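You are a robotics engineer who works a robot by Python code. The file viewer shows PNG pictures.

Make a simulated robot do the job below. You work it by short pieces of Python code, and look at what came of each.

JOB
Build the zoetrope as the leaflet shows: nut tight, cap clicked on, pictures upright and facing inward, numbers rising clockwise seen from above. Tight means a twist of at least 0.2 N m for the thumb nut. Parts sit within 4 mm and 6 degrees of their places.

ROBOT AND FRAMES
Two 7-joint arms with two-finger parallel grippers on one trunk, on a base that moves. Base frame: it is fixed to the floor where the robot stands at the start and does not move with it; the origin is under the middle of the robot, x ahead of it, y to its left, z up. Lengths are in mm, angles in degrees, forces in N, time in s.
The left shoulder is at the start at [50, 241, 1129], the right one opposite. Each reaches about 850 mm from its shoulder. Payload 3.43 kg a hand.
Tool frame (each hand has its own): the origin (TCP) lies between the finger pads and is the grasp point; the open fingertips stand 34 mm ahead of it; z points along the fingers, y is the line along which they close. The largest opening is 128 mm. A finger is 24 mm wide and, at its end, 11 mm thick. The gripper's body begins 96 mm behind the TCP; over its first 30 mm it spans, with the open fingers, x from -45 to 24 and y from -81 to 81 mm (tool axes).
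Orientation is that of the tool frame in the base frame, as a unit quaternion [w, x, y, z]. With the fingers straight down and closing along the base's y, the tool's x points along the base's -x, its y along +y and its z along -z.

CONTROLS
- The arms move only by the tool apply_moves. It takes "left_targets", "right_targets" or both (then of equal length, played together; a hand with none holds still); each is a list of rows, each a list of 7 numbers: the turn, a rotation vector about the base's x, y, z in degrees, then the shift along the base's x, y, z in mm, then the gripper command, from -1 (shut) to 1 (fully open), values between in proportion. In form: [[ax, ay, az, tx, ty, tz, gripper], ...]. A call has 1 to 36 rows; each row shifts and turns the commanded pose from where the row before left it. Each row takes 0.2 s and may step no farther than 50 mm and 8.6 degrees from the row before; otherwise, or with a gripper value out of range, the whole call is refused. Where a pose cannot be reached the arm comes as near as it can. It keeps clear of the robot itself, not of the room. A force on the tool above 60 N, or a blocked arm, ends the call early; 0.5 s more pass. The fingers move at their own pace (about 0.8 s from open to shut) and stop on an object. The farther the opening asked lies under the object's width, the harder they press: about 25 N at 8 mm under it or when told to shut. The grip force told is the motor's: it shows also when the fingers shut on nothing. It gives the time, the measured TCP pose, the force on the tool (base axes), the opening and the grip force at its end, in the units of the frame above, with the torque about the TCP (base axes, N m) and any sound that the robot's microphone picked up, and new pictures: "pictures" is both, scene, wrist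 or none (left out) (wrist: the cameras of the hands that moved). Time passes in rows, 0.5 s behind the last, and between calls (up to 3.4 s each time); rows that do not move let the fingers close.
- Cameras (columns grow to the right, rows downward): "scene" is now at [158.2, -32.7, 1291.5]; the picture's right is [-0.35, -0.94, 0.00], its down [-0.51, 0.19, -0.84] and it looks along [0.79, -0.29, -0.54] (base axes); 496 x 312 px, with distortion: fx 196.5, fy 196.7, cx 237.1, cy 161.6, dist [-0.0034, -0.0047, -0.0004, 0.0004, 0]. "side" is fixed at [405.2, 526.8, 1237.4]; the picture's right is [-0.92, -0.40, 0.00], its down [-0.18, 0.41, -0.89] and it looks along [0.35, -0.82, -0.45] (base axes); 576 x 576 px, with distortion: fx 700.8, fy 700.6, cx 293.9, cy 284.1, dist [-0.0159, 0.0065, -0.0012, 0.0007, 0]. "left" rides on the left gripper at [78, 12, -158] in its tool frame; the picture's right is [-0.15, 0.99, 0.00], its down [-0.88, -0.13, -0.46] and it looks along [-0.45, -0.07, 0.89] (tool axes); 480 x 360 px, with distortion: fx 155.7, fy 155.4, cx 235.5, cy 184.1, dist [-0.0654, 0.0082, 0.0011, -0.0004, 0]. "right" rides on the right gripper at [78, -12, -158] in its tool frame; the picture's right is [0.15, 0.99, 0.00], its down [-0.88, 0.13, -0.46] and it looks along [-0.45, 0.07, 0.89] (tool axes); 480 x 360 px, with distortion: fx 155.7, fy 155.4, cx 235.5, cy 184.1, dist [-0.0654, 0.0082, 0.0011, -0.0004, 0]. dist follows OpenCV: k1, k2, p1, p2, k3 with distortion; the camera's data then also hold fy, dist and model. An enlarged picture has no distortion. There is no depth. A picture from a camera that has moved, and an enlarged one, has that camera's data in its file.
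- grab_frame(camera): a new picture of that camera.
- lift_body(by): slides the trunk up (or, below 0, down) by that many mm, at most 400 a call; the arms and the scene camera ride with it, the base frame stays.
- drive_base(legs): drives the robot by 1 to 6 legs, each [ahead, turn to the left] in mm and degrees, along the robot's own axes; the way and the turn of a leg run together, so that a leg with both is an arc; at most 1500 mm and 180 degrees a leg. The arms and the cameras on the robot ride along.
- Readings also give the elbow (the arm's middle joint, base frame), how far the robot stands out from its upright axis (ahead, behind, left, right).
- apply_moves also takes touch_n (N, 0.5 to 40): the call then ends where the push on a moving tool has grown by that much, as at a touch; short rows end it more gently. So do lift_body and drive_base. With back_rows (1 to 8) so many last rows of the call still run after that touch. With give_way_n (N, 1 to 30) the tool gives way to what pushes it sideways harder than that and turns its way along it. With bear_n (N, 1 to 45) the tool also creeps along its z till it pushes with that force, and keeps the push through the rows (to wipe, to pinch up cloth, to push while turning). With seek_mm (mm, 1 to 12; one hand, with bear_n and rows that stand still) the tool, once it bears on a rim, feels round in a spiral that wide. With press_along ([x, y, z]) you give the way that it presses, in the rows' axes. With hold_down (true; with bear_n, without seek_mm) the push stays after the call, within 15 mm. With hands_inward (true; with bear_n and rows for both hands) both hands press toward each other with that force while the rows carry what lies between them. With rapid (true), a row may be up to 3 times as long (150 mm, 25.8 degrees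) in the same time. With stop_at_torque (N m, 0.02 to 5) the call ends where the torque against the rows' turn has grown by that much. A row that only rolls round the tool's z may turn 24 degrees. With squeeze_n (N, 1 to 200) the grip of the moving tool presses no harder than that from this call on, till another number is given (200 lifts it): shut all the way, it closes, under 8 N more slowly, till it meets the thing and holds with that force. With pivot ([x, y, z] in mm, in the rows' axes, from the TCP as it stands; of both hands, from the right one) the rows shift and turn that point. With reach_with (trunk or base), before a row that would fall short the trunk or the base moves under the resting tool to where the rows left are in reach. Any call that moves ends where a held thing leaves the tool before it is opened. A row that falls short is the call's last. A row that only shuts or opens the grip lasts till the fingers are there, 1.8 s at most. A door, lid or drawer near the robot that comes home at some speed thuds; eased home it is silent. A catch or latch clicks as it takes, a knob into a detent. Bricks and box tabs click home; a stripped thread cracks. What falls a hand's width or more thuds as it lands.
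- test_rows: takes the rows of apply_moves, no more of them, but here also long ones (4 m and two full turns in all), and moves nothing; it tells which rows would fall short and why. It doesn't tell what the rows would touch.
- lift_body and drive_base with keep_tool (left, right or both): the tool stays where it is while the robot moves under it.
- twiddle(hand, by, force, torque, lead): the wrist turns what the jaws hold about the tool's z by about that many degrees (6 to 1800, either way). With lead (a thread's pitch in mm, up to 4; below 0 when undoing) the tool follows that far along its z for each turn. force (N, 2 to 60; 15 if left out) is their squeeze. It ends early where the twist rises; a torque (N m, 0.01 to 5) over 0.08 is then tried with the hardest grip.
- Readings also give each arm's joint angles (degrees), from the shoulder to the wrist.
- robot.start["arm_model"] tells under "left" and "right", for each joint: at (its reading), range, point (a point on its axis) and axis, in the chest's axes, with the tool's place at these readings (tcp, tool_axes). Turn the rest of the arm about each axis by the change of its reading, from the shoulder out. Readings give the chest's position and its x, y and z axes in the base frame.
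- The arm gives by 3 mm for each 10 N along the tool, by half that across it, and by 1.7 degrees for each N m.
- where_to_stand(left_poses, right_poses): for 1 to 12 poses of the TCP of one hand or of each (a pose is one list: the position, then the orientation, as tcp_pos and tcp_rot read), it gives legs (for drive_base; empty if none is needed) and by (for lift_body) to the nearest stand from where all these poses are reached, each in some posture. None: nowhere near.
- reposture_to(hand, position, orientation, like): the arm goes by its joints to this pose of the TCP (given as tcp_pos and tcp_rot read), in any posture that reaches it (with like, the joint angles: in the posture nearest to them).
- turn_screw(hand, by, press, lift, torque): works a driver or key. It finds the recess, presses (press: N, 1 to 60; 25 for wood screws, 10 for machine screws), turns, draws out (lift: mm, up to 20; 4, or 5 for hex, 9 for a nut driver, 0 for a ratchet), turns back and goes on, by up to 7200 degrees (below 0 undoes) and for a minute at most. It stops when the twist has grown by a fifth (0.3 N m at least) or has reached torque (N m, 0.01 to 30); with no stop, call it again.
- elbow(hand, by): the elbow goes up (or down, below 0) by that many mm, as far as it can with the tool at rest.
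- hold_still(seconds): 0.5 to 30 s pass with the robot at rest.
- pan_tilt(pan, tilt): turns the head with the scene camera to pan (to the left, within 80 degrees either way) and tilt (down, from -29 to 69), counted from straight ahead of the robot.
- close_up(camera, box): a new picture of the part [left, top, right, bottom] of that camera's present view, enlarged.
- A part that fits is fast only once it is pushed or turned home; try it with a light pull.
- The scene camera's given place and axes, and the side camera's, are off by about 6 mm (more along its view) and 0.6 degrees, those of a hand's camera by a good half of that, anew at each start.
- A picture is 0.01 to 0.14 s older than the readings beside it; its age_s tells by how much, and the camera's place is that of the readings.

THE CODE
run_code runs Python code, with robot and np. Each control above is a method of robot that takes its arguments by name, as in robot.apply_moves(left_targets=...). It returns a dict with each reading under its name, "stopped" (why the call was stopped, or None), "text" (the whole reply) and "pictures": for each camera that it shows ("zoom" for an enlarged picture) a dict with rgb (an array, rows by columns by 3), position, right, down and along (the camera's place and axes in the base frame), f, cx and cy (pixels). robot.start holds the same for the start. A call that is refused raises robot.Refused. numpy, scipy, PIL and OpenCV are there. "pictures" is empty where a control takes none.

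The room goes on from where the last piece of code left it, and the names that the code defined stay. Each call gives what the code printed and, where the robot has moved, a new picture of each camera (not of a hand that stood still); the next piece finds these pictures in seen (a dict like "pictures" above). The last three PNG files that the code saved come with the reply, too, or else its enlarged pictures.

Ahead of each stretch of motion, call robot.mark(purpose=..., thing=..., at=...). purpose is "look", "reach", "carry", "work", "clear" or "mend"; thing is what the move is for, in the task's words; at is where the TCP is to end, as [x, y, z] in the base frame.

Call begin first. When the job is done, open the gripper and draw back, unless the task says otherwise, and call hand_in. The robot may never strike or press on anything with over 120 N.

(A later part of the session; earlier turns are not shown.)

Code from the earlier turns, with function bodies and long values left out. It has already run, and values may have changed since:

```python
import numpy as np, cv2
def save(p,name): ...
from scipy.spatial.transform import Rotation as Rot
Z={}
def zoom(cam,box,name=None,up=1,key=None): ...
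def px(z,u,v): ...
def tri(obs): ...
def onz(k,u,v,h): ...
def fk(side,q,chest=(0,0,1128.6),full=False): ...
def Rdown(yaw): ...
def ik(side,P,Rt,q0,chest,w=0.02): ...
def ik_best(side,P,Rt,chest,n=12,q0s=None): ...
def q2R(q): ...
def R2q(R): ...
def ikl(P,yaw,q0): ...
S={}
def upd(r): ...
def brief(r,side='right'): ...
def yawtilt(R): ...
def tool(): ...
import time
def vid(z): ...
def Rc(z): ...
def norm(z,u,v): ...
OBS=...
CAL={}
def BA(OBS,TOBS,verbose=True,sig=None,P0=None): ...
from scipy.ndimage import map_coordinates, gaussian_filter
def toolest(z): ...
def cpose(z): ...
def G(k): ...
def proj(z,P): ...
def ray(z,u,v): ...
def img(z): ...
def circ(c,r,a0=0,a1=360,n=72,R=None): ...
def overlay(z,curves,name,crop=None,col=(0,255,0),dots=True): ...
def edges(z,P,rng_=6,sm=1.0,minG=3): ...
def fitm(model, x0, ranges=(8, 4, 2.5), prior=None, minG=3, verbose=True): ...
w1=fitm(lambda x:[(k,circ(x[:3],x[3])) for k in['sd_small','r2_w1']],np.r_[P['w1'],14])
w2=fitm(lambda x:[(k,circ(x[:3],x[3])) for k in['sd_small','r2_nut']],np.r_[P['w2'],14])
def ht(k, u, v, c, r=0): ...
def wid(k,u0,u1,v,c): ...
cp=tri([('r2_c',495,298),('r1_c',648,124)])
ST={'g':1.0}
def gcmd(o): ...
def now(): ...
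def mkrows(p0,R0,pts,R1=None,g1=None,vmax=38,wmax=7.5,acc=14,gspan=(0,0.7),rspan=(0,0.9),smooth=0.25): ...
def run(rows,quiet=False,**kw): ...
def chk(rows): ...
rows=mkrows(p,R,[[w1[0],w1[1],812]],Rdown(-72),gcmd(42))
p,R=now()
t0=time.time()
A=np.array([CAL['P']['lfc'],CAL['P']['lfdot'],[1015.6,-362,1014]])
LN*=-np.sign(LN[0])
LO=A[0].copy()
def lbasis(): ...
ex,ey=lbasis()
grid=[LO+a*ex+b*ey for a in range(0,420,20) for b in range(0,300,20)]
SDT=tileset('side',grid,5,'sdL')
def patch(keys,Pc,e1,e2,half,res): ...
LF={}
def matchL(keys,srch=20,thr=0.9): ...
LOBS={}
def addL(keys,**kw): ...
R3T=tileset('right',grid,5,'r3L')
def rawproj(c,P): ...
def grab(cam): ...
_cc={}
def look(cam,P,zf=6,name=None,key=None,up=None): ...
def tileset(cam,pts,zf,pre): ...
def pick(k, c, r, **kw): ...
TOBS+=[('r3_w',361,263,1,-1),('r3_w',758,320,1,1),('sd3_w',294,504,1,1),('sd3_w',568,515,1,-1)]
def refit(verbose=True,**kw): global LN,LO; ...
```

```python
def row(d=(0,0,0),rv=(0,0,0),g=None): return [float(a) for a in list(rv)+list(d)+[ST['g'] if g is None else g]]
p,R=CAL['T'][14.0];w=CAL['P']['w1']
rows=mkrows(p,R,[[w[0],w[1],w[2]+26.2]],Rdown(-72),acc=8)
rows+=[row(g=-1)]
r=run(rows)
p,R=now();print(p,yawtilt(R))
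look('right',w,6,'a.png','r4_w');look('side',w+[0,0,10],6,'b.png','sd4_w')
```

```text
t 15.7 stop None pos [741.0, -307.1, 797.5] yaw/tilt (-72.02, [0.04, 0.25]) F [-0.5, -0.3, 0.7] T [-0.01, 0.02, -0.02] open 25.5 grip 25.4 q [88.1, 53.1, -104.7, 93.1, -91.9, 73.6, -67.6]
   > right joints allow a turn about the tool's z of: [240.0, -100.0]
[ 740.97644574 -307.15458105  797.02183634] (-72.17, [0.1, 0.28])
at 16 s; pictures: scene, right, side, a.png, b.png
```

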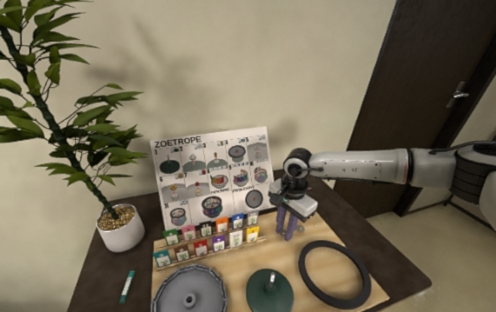

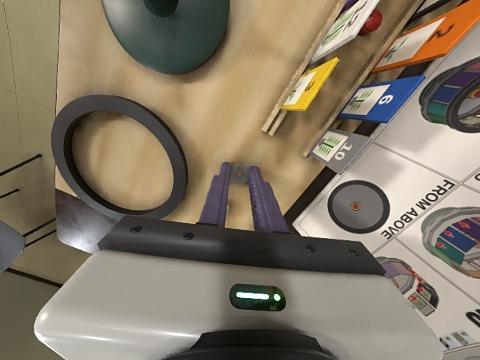

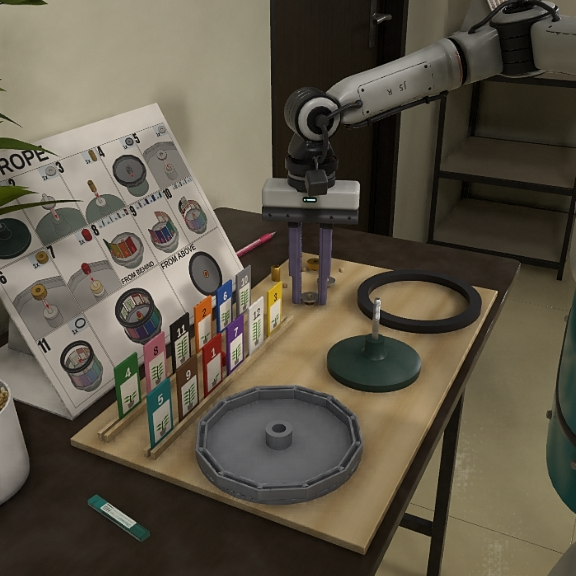

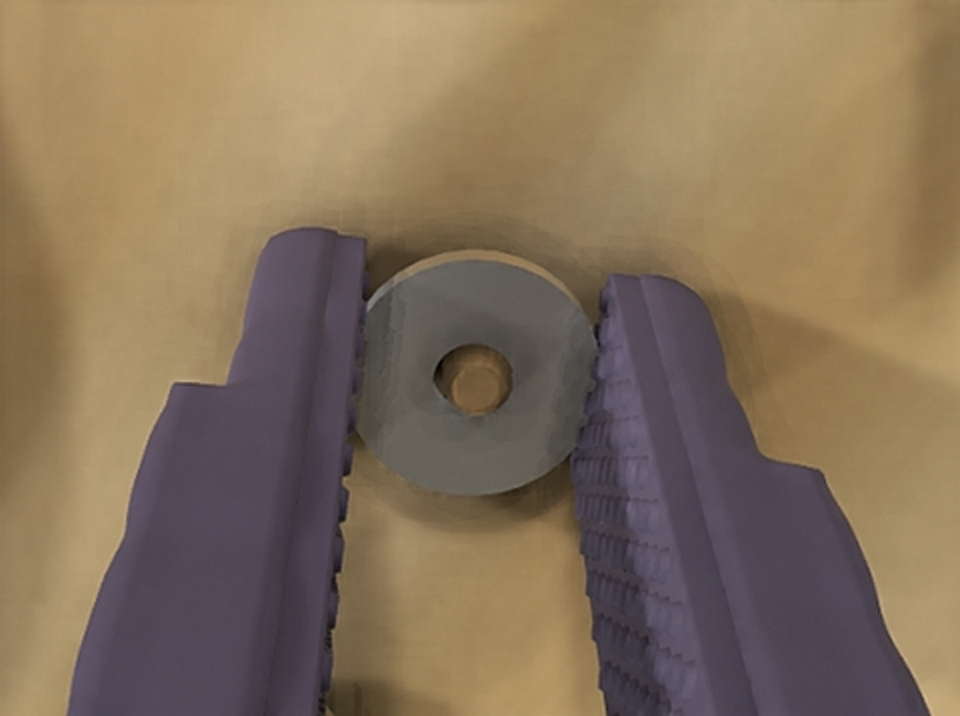

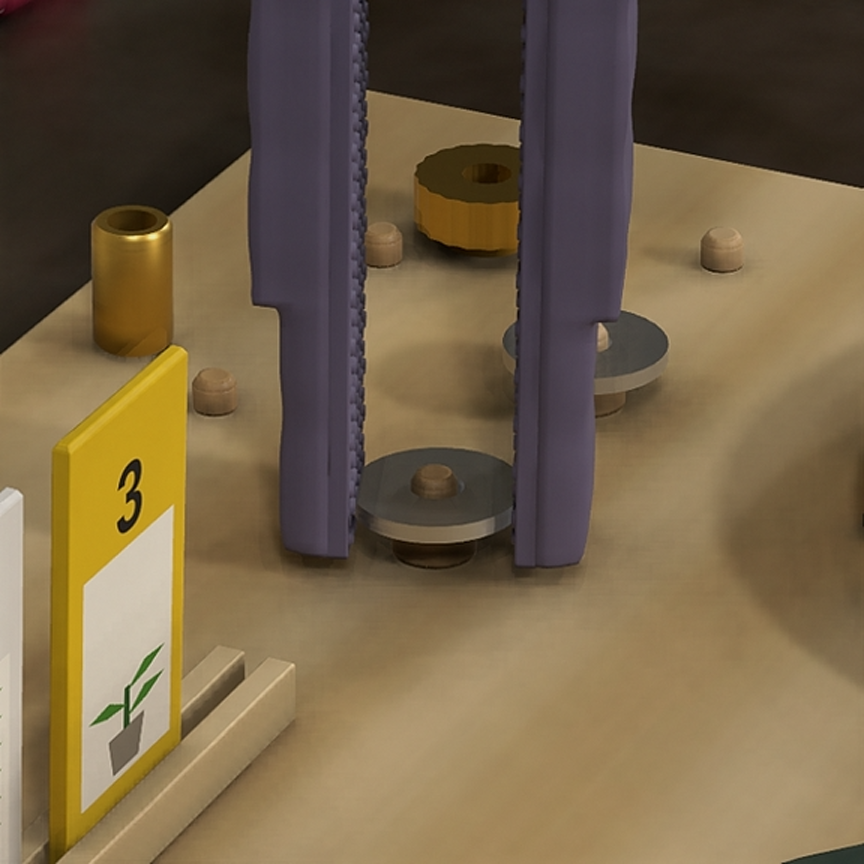

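```python
CMD={'p':np.array([740.9,-307.3,797.0]),'R':Rot.from_rotvec(np.radians([0.22,-0.09,0])).as_matrix()@Rdown(-72.1)}
print(yawtilt(CMD['R']))
def run(rows,quiet=False,**kw):
    for i in range(0,len(rows),36):
        ch_=rows[i:i+36]
        r=upd(robot.apply_moves(right_targets=ch_,**kw));ST['g']=ch_[-1][6]
        for w in ch_:
            CMD['p']=CMD['p']+w[3:6];CMD['R']=Rot.from_rotvec(np.radians(w[:3])).as_matrix()@CMD['R']
        if not quiet: brief(r)
        if r['stopped']: break
    p,R=now();ST['p'],ST['R']=p,R
    if not quiet: print('   est',p.round(2),yawtilt(R),'minus cmd',(p-CMD['p']).round(2),np.degrees(Rot.from_matrix(R@CMD['R'].T).as_rotvec()).round(2))
    if r['stopped'] or any(k in kw for k in('bear_n','give_way_n')): CMD['p'],CMD['R']=p,R
    return r
def go(pts,R1=None,g1=None,pre=[],post=[],call={},**kw):
    p=CMD['p']+sum((np.array(w[3:6]) for w in pre),np.zeros(3))
    rows=list(pre)+mkrows(p,CMD['R'],pts,R1,g1,**kw)
    rows+=[w if w[6] is not None else w[:6]+[rows[-1][6]] for w in post]
    return run(rows,**call)
def intool(Pw,pose=None):
    p,R=pose or (ST['p'],ST['R']);return R.T@(np.asarray(Pw)-p)
ST['p'],ST['R']=now()
x=fitm(lambda x:[(k,circ(x[:3],14,*a)) for k in['r4_w','sd4_w'] for a in[(60,160),(240,340)]],CAL['P']['w1'],ranges=(5,3));held=intool(x);print(held)
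sp=CAL['P']['spin'];tgt=sp+[0,0,3+5]-Rdown(-72)@held
robot.mark(purpose='carry',thing='first washer, onto the spindle',at=[float(tgt[0]),float(tgt[1]),832])
p=CMD['p']
r=go([p+[0,0,60],[tgt[0]+30,tgt[1]-27,912],[tgt[0],tgt[1],905],tgt],Rdown(-72),acc=8)
look('right',sp,6,'a.png','r5');look('side',sp+[0,0,0],6,'b.png','sd5')
```

```text
(-72.1, [0.09, 0.22])
fit [ 741.66 -306.14  770.57] n [33, 16, 71, 72] med 0.62
[ 0.65102989  0.87420807 26.45579257]
t 18.5 stop None pos [605.0, -184.8, 887.7] yaw/tilt (-72.02, [-0.2, -0.28]) F [0.0, -1.0, -0.2] T [-0.02, 0.01, -0.02] open 25.5 grip 25.6 q [97.9, 50.7, -100.3, 128.2, -88.5, 83.9, -31.2]
   > right joints allow a turn about the tool's z of: [200.0, -140.0]
   est [ 604.55 -185.21  888.51] (-72.12, [-0.12, -0.18]) minus cmd [ 0.14 -0.22  0.11] [-0.18  0.12 -0.12]
at 19 s; pictures: scene, right, side, a.png, b.png
```

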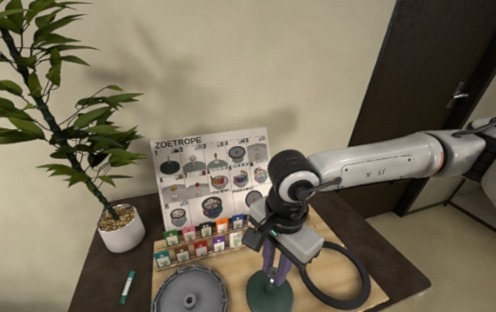

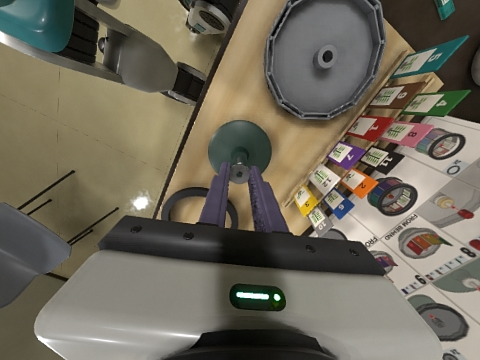

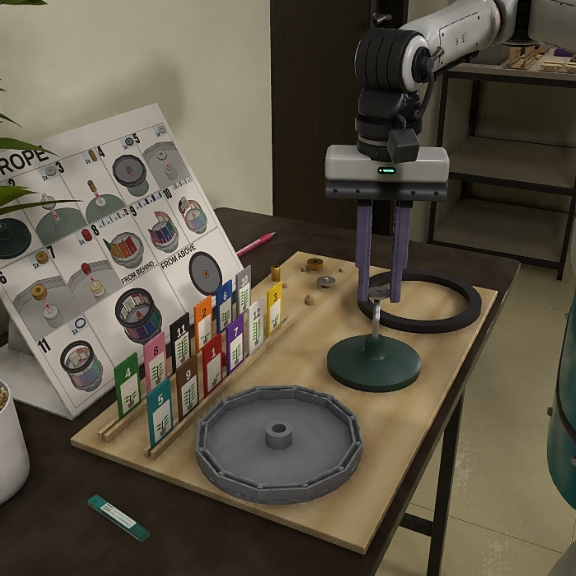

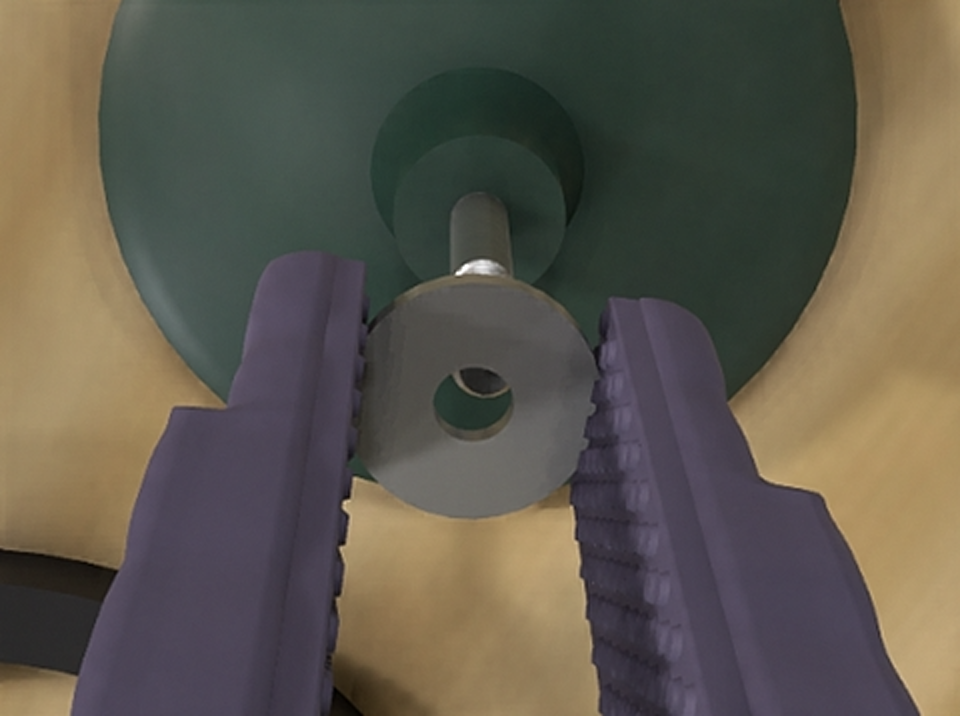

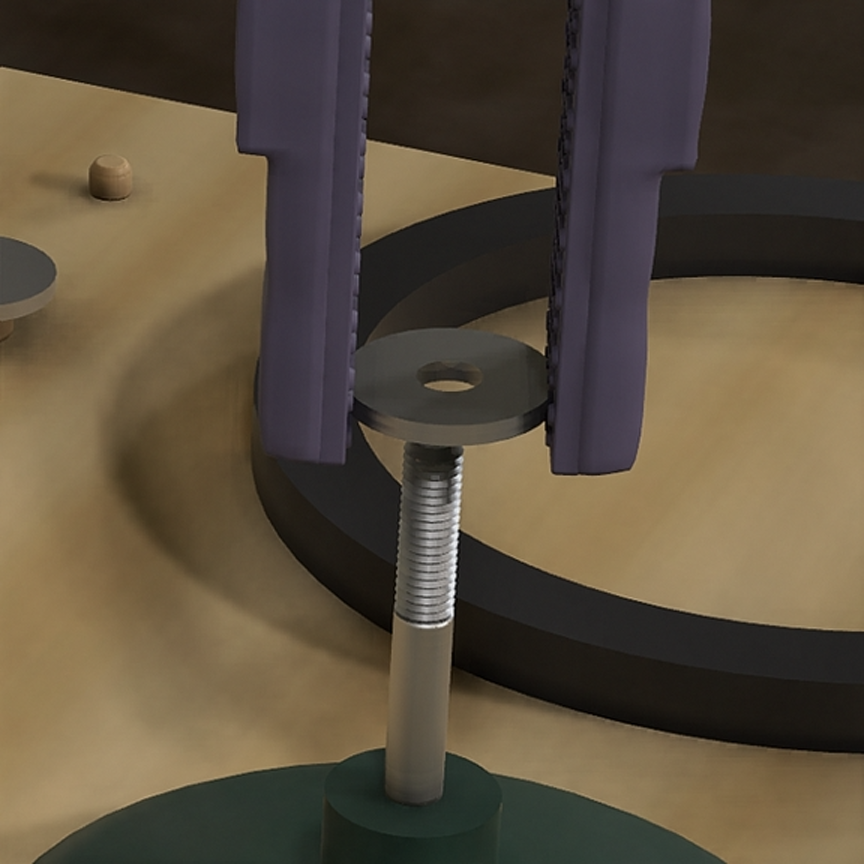

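```python
R5T=tileset('right',grid,5,'r5L');print(len(R5T),addL(R5T,srch=15,thr=0.88))
look('right',CAL['P']['hub'],6,'a.png','r5_hub');look('right',CAL['P']['cap'],4,'b.png','r5_cap')
OBS['hub']=[pick('sd_drum',onz('sd_drum',427,353,781.8),7.3,ranges=(4,2.5)),pick('r1_b',onz('r1_b',553,221,781.8),7.3,ranges=(4,2.5)),pick('r5_hub',CAL['P']['hub'],14.2,ranges=(16,6,2.5)),('sc0_b',461,265)]
OBS['shub']=[pick('sd_stand',onz('sd_stand',431,417,799.5),12.2,ranges=(4,2.5)),pick('r5',onz('r5',479,217,799.5),12.2,ranges=(4,2.5)),pick('r2_b',onz('r2_b',539,265,799.5),12.2,ranges=(4,2.5))]
TOBS+=[('r5',364,261,1,-1),('r5',610,297,1,1),('sd5',345,463,1,1),('sd5',552,473,1,-1)]
refit(sig=dict(tp=1.0,cp=0.8))
```

```text
13 49
fit [648.93   1.21   7.34] n [72] med 0.03
fit [649.05   0.47   7.31] n [72] med 0.09
fit [649.41   1.02  13.95] n [72] med 0.22
fit [ 605.03 -184.48   11.99] n [58] med 0.2
fit [ 605.65 -184.39   12.03] n [49] med 0.18
fit [ 604.85 -183.83   12.01] n [53] med 0.11
rms 0.75 n 269 tool res [-0.3 -0.9 -1.1  1.  -0.4 -0.1 -0.4 -1.3 -0.4 -0.8  0.  -0.3  0.6  0.2 -1.3 -0.4 -0.4 -0.5 -0.7 -0.2  0.2  0.7  0.   0.1 -2.   0.5 -0.   0.2]
mount d [-0.01 -0.47 -0.12  0.39 -3.52  1.84] Mt [  78.87  -14.83 -156.93] finger [-0.05 -0.13 -0.03] Gt [  78.53  -11.22 -158.77]
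stop 0.0 vs tcp [ 0.06 -0.12 -0.01 -0.12  0.02  0.48] vs cam [-0.02  0.03  0.  ] [ 0.23  0.01 -0.16]
stop 10.1 vs tcp [-0.07 -0.02 -0.01 -0.36  0.1   0.01] vs cam [-0.02  0.05 -0.03] [ 0.4  -0.03  1.03]
stop 12.1 vs tcp [ 0.05  0.02 -0.08  0.4  -0.09 -0.79] vs cam [ 0.03 -0.09 -0.01] [-0.58  0.14 -0.11]
stop 14.0 vs tcp [ 0.03  0.08  0.13  0.49 -0.24 -0.21] vs cam [-0.02  0.01 -0.01] [ 0.14 -0.08 -0.34]
stop 18.5 vs tcp [ 0.12 -0.12 -0.08 -0.58 -0.25  0.57] vs cam [-0.01  0.    0.05] [-0.05  0.18 -0.41]
side [ 0.34 -0.19 -0.13 -2.53  1.8   0.39]
('scene', 0.0) [ 0.36 -0.34 -0.51  0.55  3.95 -3.42]
w1 [ 742.1 -306.   769.9] [0.4 1.2 0.3 1.8 1.7]
w2 [ 739.2 -366.   769.9] [0.3 0.4 0.8]
nut [ 778.1 -418.2  772. ] [0.3 0.2 0.9]
sleeve [ 818.6 -355.7  782.2] [0.7 0.5 1.3]
p1 [ 795.  -337.9  765.1] [1.  0.8 0.5]
p2 [ 791.7 -402.1  765.3] [0.4 0.4 0.8]
p3 [ 736.  -424.7  765.1] [1.  0.9 1.3 2.1]
spin [ 605.7 -184.2  853.1] [0.1 0.5 0.1 0.3 0.1]
hub [649.6   0.9 781.2] [0.4 0.4 0.5 3.8]
lfc [ 866.  -354.8  753.5] [0.3 1.6 0.2]
lfdot [ 891.6 -270.2  793.1] [1.3 0.3 0.4 0.9]
cap [ 783.  -110.2  773.7] [3.9 1.9 0.4]
shub [ 605.7 -184.2  799.1] [0.4 0.6 0.5]
plane [-0.8658  0.0389  0.4988] 70 83 0.14
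at 19 s; pictures: a.png, b.png
```

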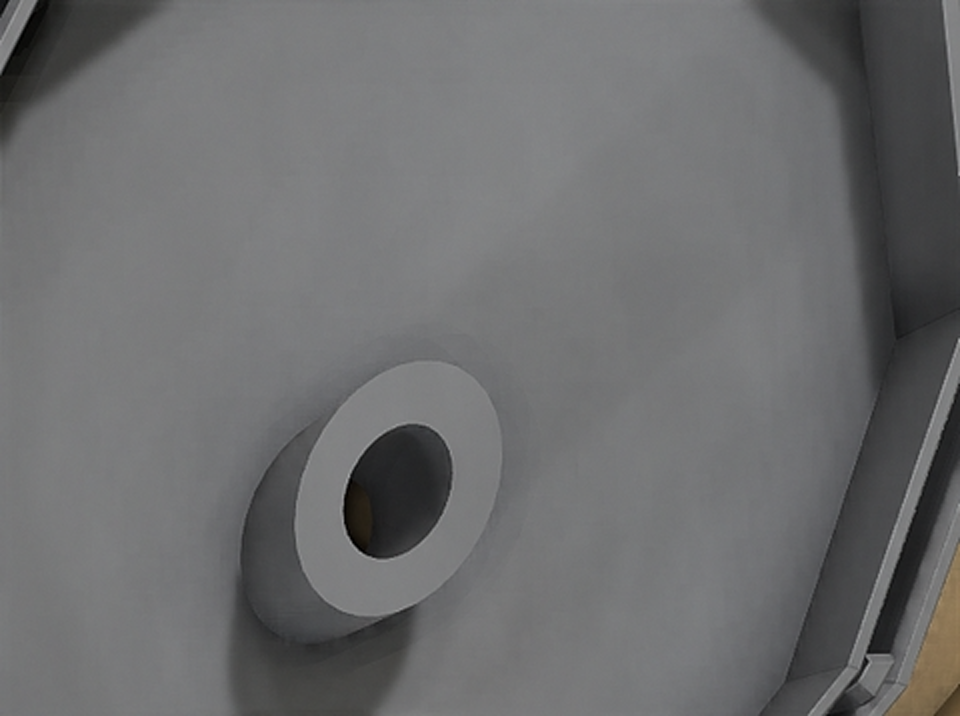

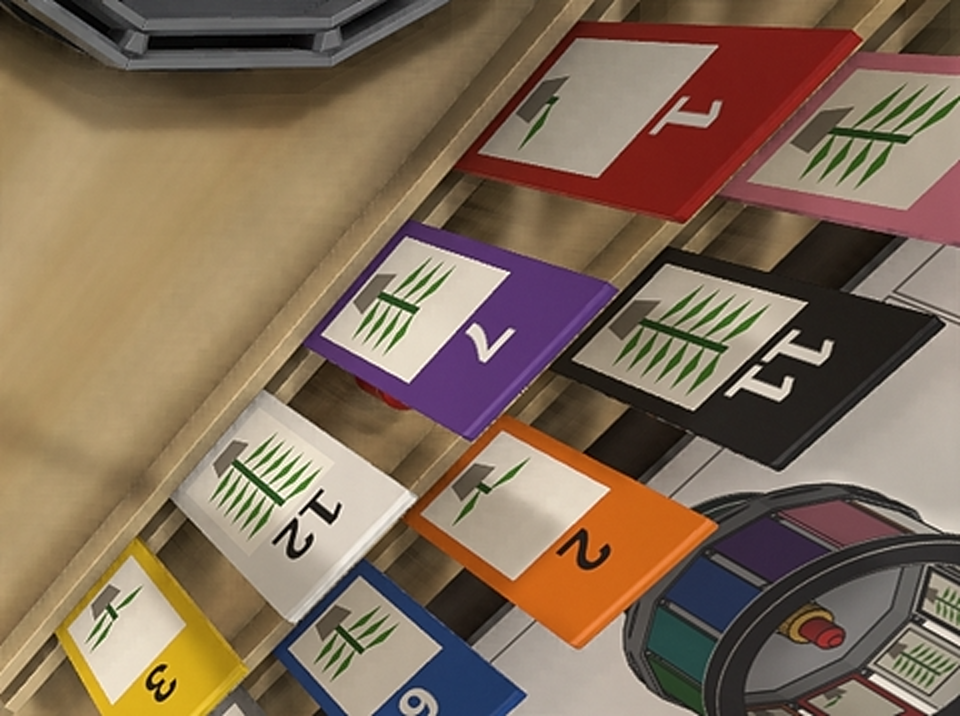

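```python
def rawproj(c,P):
    c=dict(c);c.update(t=S['time'],tcp=np.array(S['right_tcp_pos']),rot=np.array(S['right_tcp_rot']),up=1)
    p,R=cpose(c);d=(np.asarray(P,float)-p)@R;x,y=d[:2]/d[2]
    k1,k2,p1,p2,k3=c['dist']; r2=min(x*x+y*y,5); s=1+k1*r2+k2*r2*r2+k3*r2**3
    return c['f']*(x*s+2*p1*x*y+p2*(r2+2*x*x))+c['cx'], c['fy']*(y*s+p1*(r2+2*y*y)+2*p2*x*y)+c['cy']
p,R=CAL['T'][18.5];ST['p'],ST['R']=p,R;print(p,yawtilt(R),p-CMD['p'])
x0=tri([('r5',473,403),('sd5',450,376)]);print(x0)
x=fitm(lambda x:[(k,circ(x[:3],14,*a)) for k in['r5','sd5'] for a in[(55,165),(235,345)]]+[(k,circ(x[:3],x[3])) for k in['r5','sd5']],np.r_[x0[0],4.4],ranges=(5,3,2))
print('in tool',intool(x[:3]),'to spindle',CAL['P']['spin']-x[:3])
sp=CAL['P']['spin']
cs=[circ(x[:3],14),circ(x[:3],x[3],n=24),circ(sp,3,n=24),circ(sp-[0,0,1],4,n=24),circ(sp-[0,0,27],4,n=24),circ(CAL['P']['shub'],12)]
overlay('r5',cs,'a.png',(sp,200));overlay('sd5',cs,'b.png',(sp-[0,0,20],300))
res=CAL['res']
for i,v in enumerate(CAL['vl']): m=CAL['ov']==i;print(v,m.sum(),np.median(np.abs(res[m])).round(2),np.abs(res[m]).max().round(1))
```

```text
[ 604.4182827  -185.04596921  888.26631278] (-72.1, [-0.09, -0.16]) [ 0.00946523 -0.05456491 -0.13816325]
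(array([ 604.3, -185.1,  862. ]), [0.1, 0.1])
fit [ 604.51 -185.28  861.9     4.37] n [58, 69, 68, 41, 70, 66] med 0.55
in tool [-0.19488734  0.07935559 26.36438904] to spindle [ 1.18230935  1.04736109 -8.77932517]
('right', 0.0) 1 0.05 0.1
('right', 10.1) 23 0.22 2.1
('right', 12.1) 30 0.18 3.9
('right', 14.0) 19 0.08 0.6
('right', 18.5) 51 0.08 11.6
side 94 0.05 1.0
('scene', 0.0) 51 0.22 3.8
at 19 s; pictures: a.png, b.png
```

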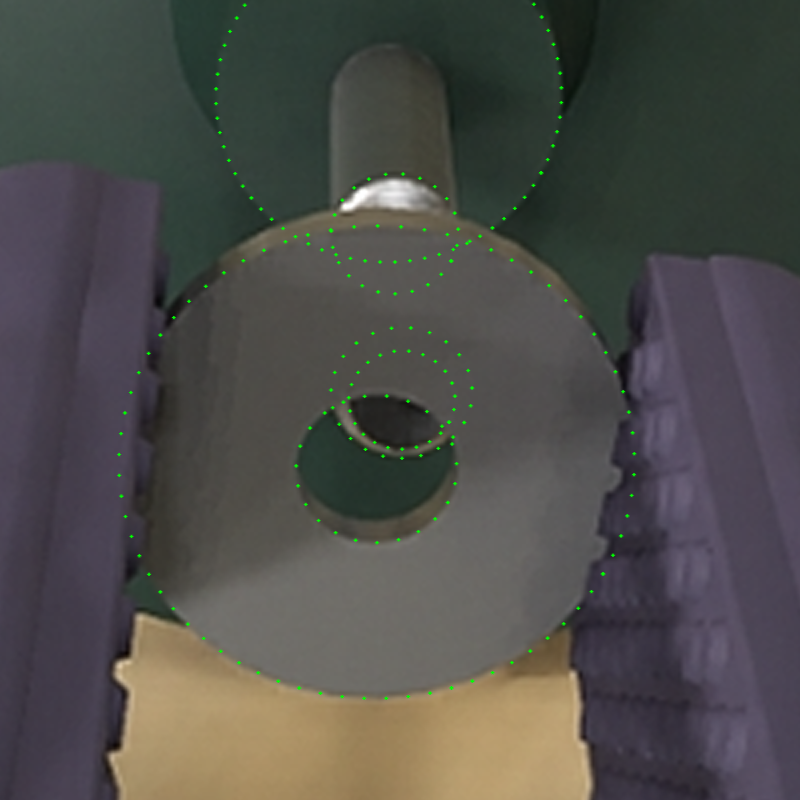

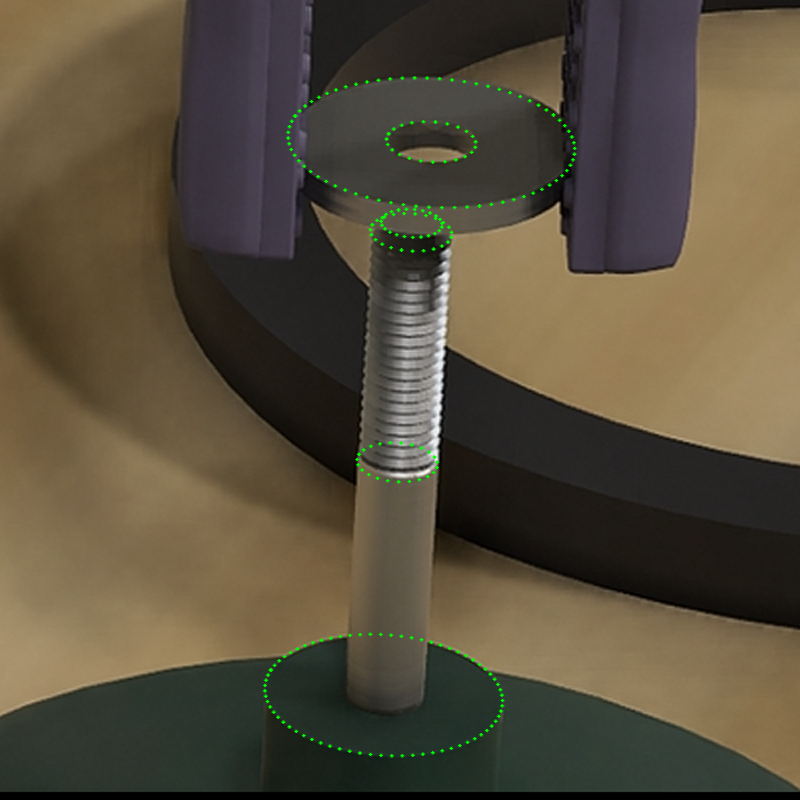

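```python
rows=[row([1.05,0.95,-2.5]),row([0,0,-2.5]),row([0,0,-2.5]),row([0,0,-3])]+[row([0,0,-5])]*9+[row([0,0,-3]),row([0,0,-1.5]),row([0,0,-1])]
r=run(rows,touch_n=3)
look('side',CAL['P']['shub']+[0,0,20],6,'b.png','sd6')
```

```text
t 22.4 stop stopped in row 16 (right hand): the force on the tool changed by as much as was asked; the commanded pose now lies on the row's line, as far along as the tool got pos [605.4, -185.0, 828.1] yaw/tilt (-72.02, [-0.2, -0.28]) F [-1.0, -0.6, -0.7] T [-0.03, -0.01, -0.02] open 25.5 grip 24.9 q [90.4, 49.5, -104.5, 126.4, -98.2, 78.6, -30.4]
   > right joints allow a turn about the tool's z of: [200.0, -140.0]
   > stopped in row 16 (right hand): the force on the tool changed by as much as was asked; the commanded pose now lies on the row's line, as far along as the tool got
   est [ 605.35 -185.47  828.64] (-72.04, [-0.13, -0.2]) minus cmd [-0.11 -1.43  1.23] [-0.2   0.13 -0.04]
at 22 s; pictures: scene, right, side, b.png
```

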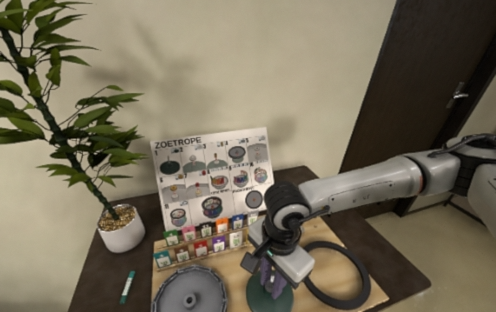

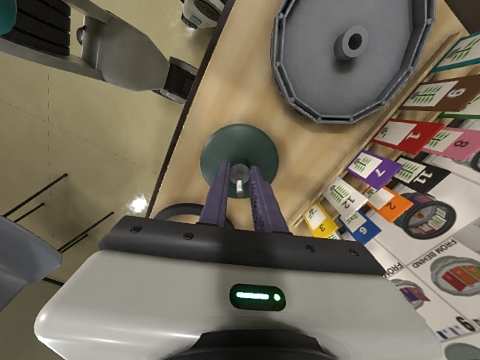

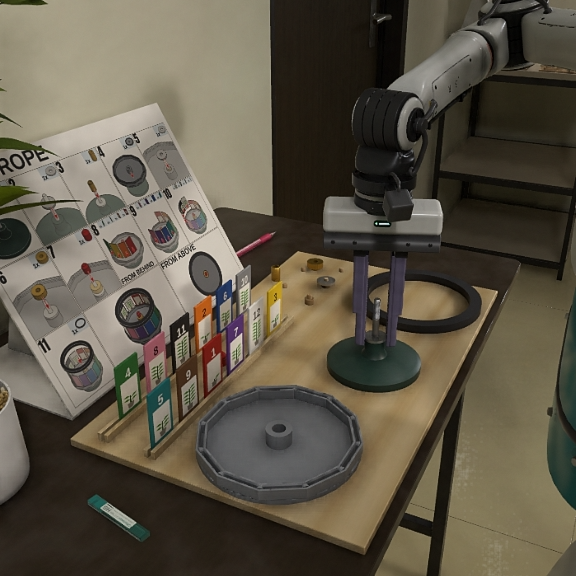

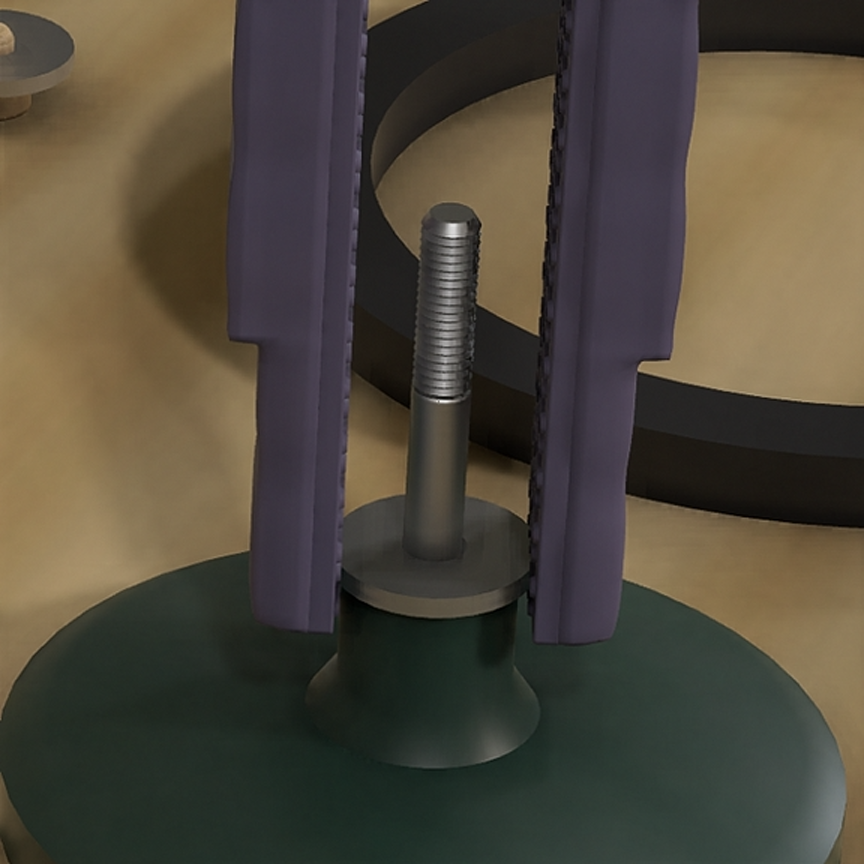

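```python
CMD['p']=np.array([605.46,-184.04,828.5]);CMD['R']=Rdown(-72)
R6T=tileset('right',grid,5,'r6L');print(len(R6T),addL(R6T,srch=15,thr=0.88))
look('right',CAL['P']['hub'],6,None,'r6_hub');look('right',CAL['P']['spin']-[0,0,30],6,'a.png','r6')
OBS['hub']+=[pick('r6_hub',CAL['P']['hub'],13.95,ranges=(16,6,2.5))]
TOBS+=[('sd6',333,632,1,1),('sd6',535,642,1,-1)]
OBS['hub']=[o for o in OBS['hub'] if o[0]!='sc0_b'];OBS['cap']=OBS['cap'][:1]+OBS['cap'][2:]
refit(sig=dict(tp=1.0,cp=0.8));print(CAL['T'][22.4][0])
```

```text
11 19
fit [649.24  -0.34  13.92] n [68] med 0.24
rms 0.71 n 287 tool res [-0.4 -0.9 -1.1  1.  -0.5 -0.1 -0.5 -1.3 -0.4 -0.7  0.1 -0.1  0.6  0.1 -1.5 -0.4 -0.3 -0.3 -0.7  0.1  0.2  0.6 -0.2  0.1 -1.8  0.5  0.   0.1 -1.1 -0.4 -0.2
 -0.3]
mount d [-0.06 -0.52 -0.14  0.62 -3.33  2.1 ] Mt [  78.97  -14.72 -156.81] finger [-0.04 -0.17 -0.04] Gt [  78.36  -11.29 -158.9 ]
stop 0.0 vs tcp [ 0.04 -0.12 -0.01 -0.24 -0.02  0.35] vs cam [-0.02  0.04 -0.  ] [ 0.26 -0.05 -0.16]
stop 10.1 vs tcp [-0.09 -0.01 -0.   -0.28  0.13 -0.05] vs cam [-0.01  0.05 -0.03] [ 0.48 -0.14  1.08]
stop 12.1 vs tcp [ 0.02  0.04 -0.06  0.4  -0.05 -0.93] vs cam [ 0.02 -0.09 -0.  ] [-0.55  0.06 -0.13]
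stop 14.0 vs tcp [-0.01  0.08  0.15  0.42 -0.41 -0.27] vs cam [-0.04 -0.   -0.01] [ 0.05 -0.32 -0.32]
stop 18.5 vs tcp [ 0.08 -0.09 -0.07 -0.56 -0.36  0.45] vs cam [-0.03  0.01  0.05] [ 0.02 -0.02 -0.42]
stop 22.4 vs tcp [ 0.13 -0.09 -0.03 -0.06  0.28  0.58] vs cam [ 0.03 -0.   -0.01] [-0.04  0.67 -0.04]
side [ 0.41 -0.18 -0.18 -2.27  1.58 -1.05]
('scene', 0.0) [ 0.42 -0.33 -0.57  1.57  3.42 -5.34]
w1 [ 742.  -306.2  770. ] [0.3 1.2 0.2 1.5 1.8]
w2 [ 739.1 -366.1  770. ] [0.3 0.4 1. ]
nut [ 778.  -418.1  772.3] [0.3 0.2 1. ]
sleeve [ 818.5 -355.8  782.3] [0.7 0.5 1.4]
p1 [ 794.9 -338.   765.2] [0.9 0.8 0.4]
p2 [ 791.5 -402.1  765.5] [0.3 0.3 0.7]
p3 [ 735.9 -424.7  765.4] [0.9 0.9 0.9 2.3]
spin [ 605.7 -184.4  853. ] [0.2 0.6 0.1 0.3 0.2]
hub [649.5   0.6 780.9] [0.3 0.4 0.2 0.2]
lfc [ 865.8 -354.8  753.7] [0.3 1.7 0.3]
lfdot [ 891.4 -270.4  793.1] [1.4 0.3 0.3 0.8]
cap [ 780.5 -114.3  779.3] [4.5 0.2]
shub [ 605.7 -184.5  799.1] [0.3 0.4 0.4]
plane [-0.8649  0.0403  0.5003] 71 83 0.12
[ 605.34026034 -184.71850922  828.68259942]
at 22 s; pictures: a.png
```

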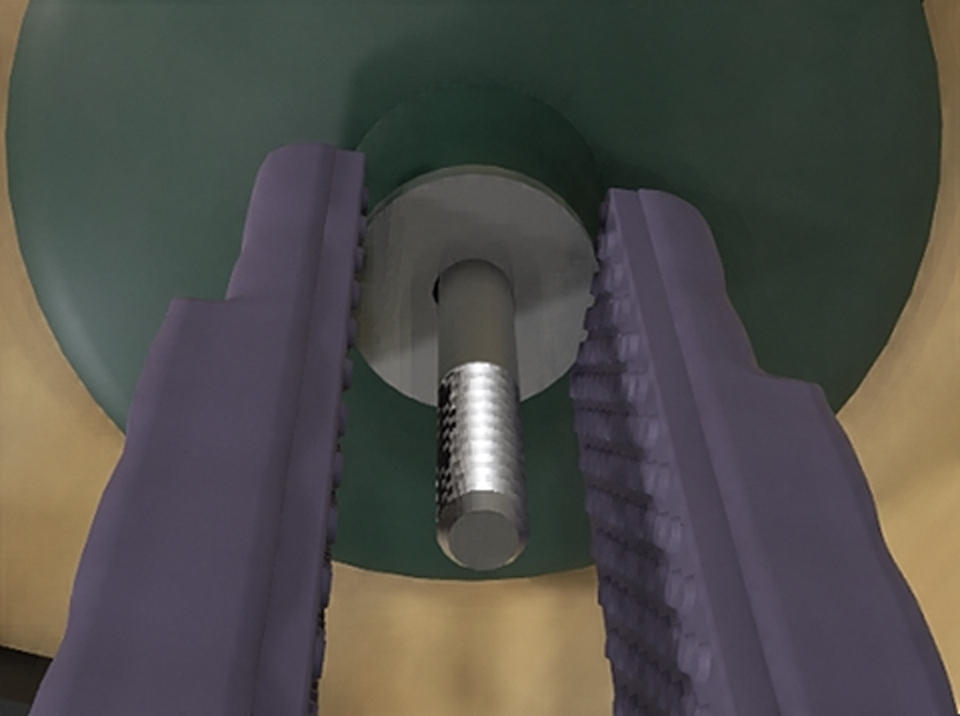

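```python
CMD['p']=np.array([605.4,-184.5,828.6]);CMD['R']=Rot.from_rotvec(np.radians([-0.13,0.1,0])).as_matrix()@Rdown(-72.05)
sl=CAL['P']['sleeve']
robot.mark(purpose='clear',thing='first washer',at=[605,-184,900])
r=run([row(g=gcmd(38))],quiet=True)
robot.mark(purpose='reach',thing='brass sleeve',at=[float(sl[0]),float(sl[1]),802])
p=CMD['p']
r=go([p+[0,0,85],[sl[0]-20,sl[1]+16,890],[sl[0],sl[1],850],[sl[0],sl[1],820]],Rdown(-72),gcmd(28),gspan=(0.4,0.8),acc=9,smooth=0.2)
look('right',sl,6,'a.png','r7');look('side',sl,6,'b.png','sd7');look('side',CAL['P']['shub']+[0,0,20],6,'c.png','sd7b')
```

```text
t 26.5 stop None pos [819.2, -356.4, 820.6] yaw/tilt (-72.02, [0.19, -0.13]) F [0.0, -0.7, 0.3] T [0.04, 0.01, -0.01] open 28.2 grip 0.0 q [88.2, 45.6, -101.2, 68.5, -86.7, 77.8, -85.5]
   > right joints allow a turn about the tool's z of: [260.0, -80.0]
   est [ 817.85 -356.14  820.82] (-72.02, [0.2, -0.09]) minus cmd [-0.62 -0.38  0.82] [-0.09 -0.2  -0.02]
at 27 s; pictures: scene, right, side, a.png, b.png, c.png
```

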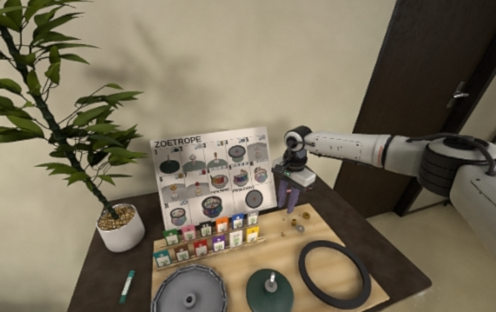

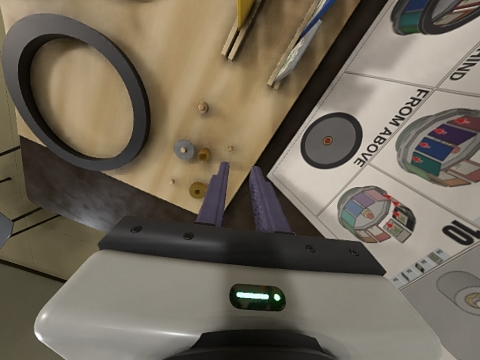

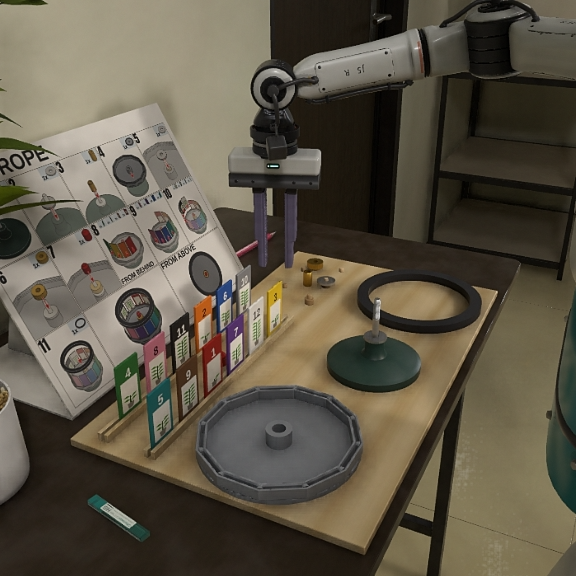

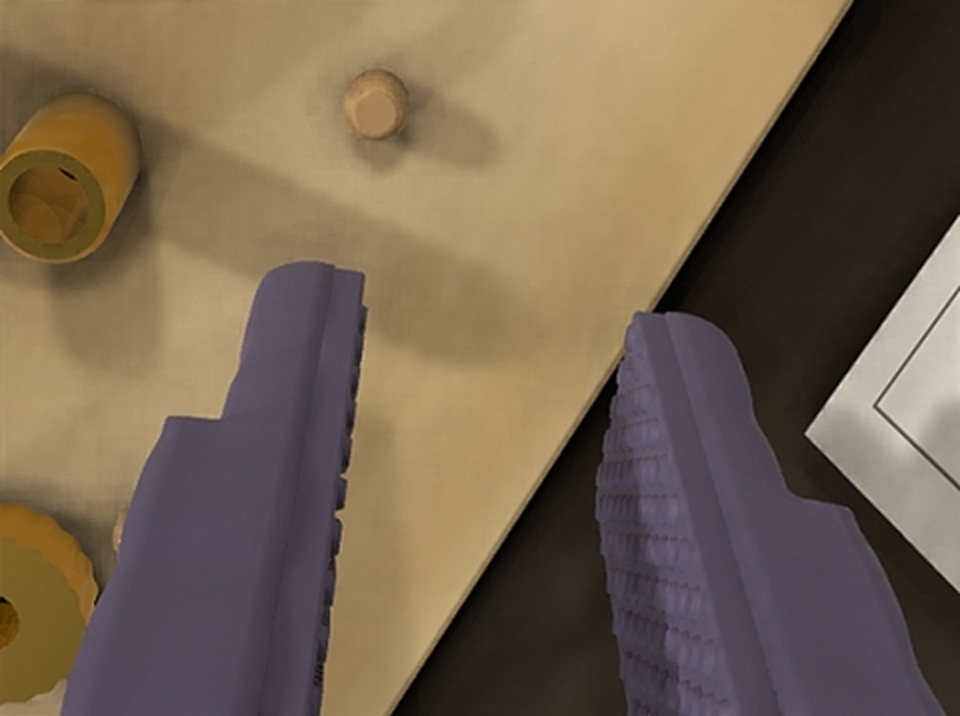

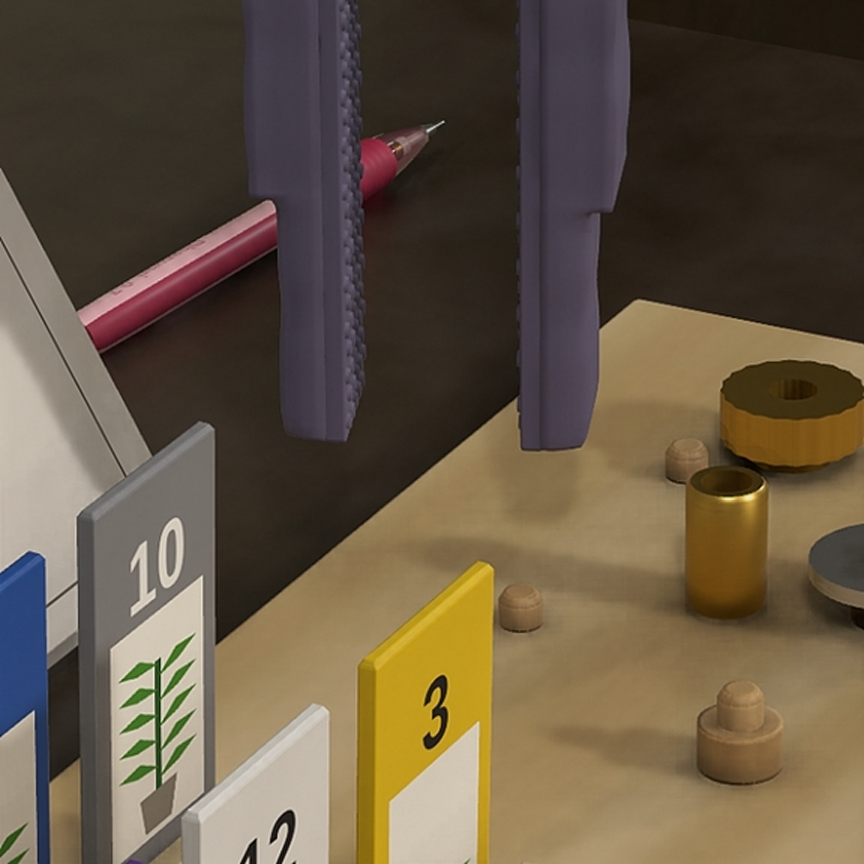

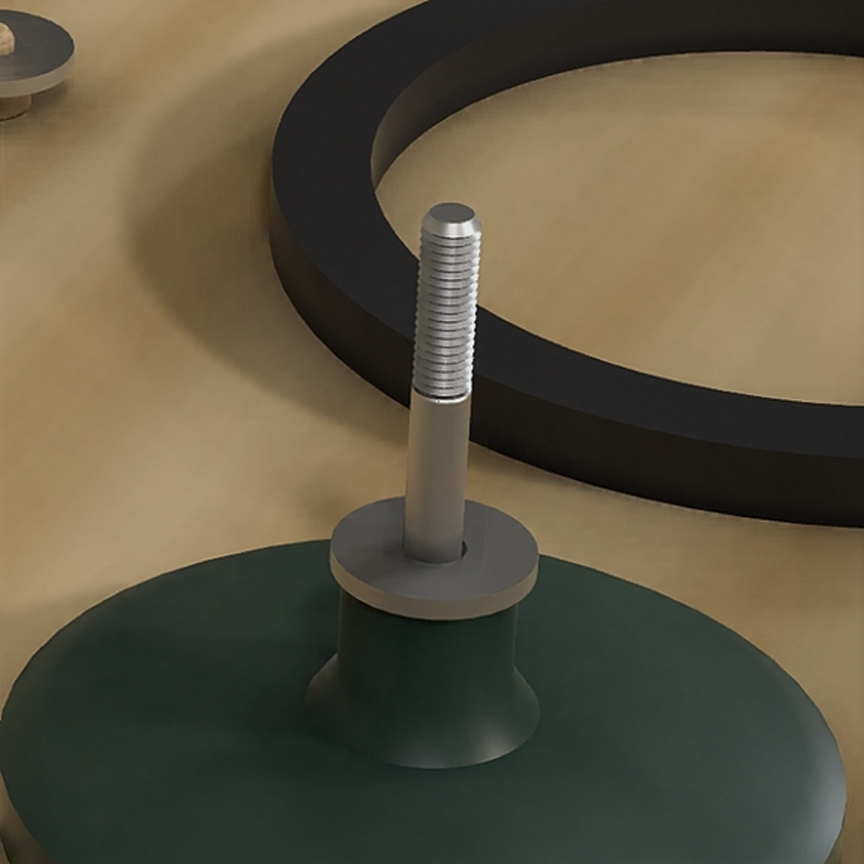

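```python
a=robot.start['pictures']['side']['rgb'].astype(float);b=grab('side')['rgb'].astype(float)
d=np.abs(gaussian_filter(a-b,(1,1,0))).max(2);save(cv2.resize(np.clip(d*5,0,255).astype(np.uint8),None,fx=1.5,fy=1.5),'c.png')
s0=tri([('r7',53,203),('sd7',728,481)]);print(s0)
look('right',s0[0],6,'a.png','r7s');look('side',s0[0],6,'b.png','sd7s')
sl=fitm(lambda x:[(k,circ(x[:3],x[3])) for k in['r7s','sd7s']],np.r_[s0[0],4.5],ranges=(5,3,2))
print(tri([('r7',376,110),('sd7',521,591)]),CAL['P']['p1'])
```

```text
(array([ 766.5, -359.7,  781.7]), [0.2, 0.2])
fit [ 766.15 -360.22  780.85    4.43] n [44, 31] med 0.25
(array([ 795.3, -338.7,  764.8]), [0.1, 0.1]) [ 794.86839831 -338.0434587   765.18183793]
at 27 s; pictures: c.png, a.png, b.png
```

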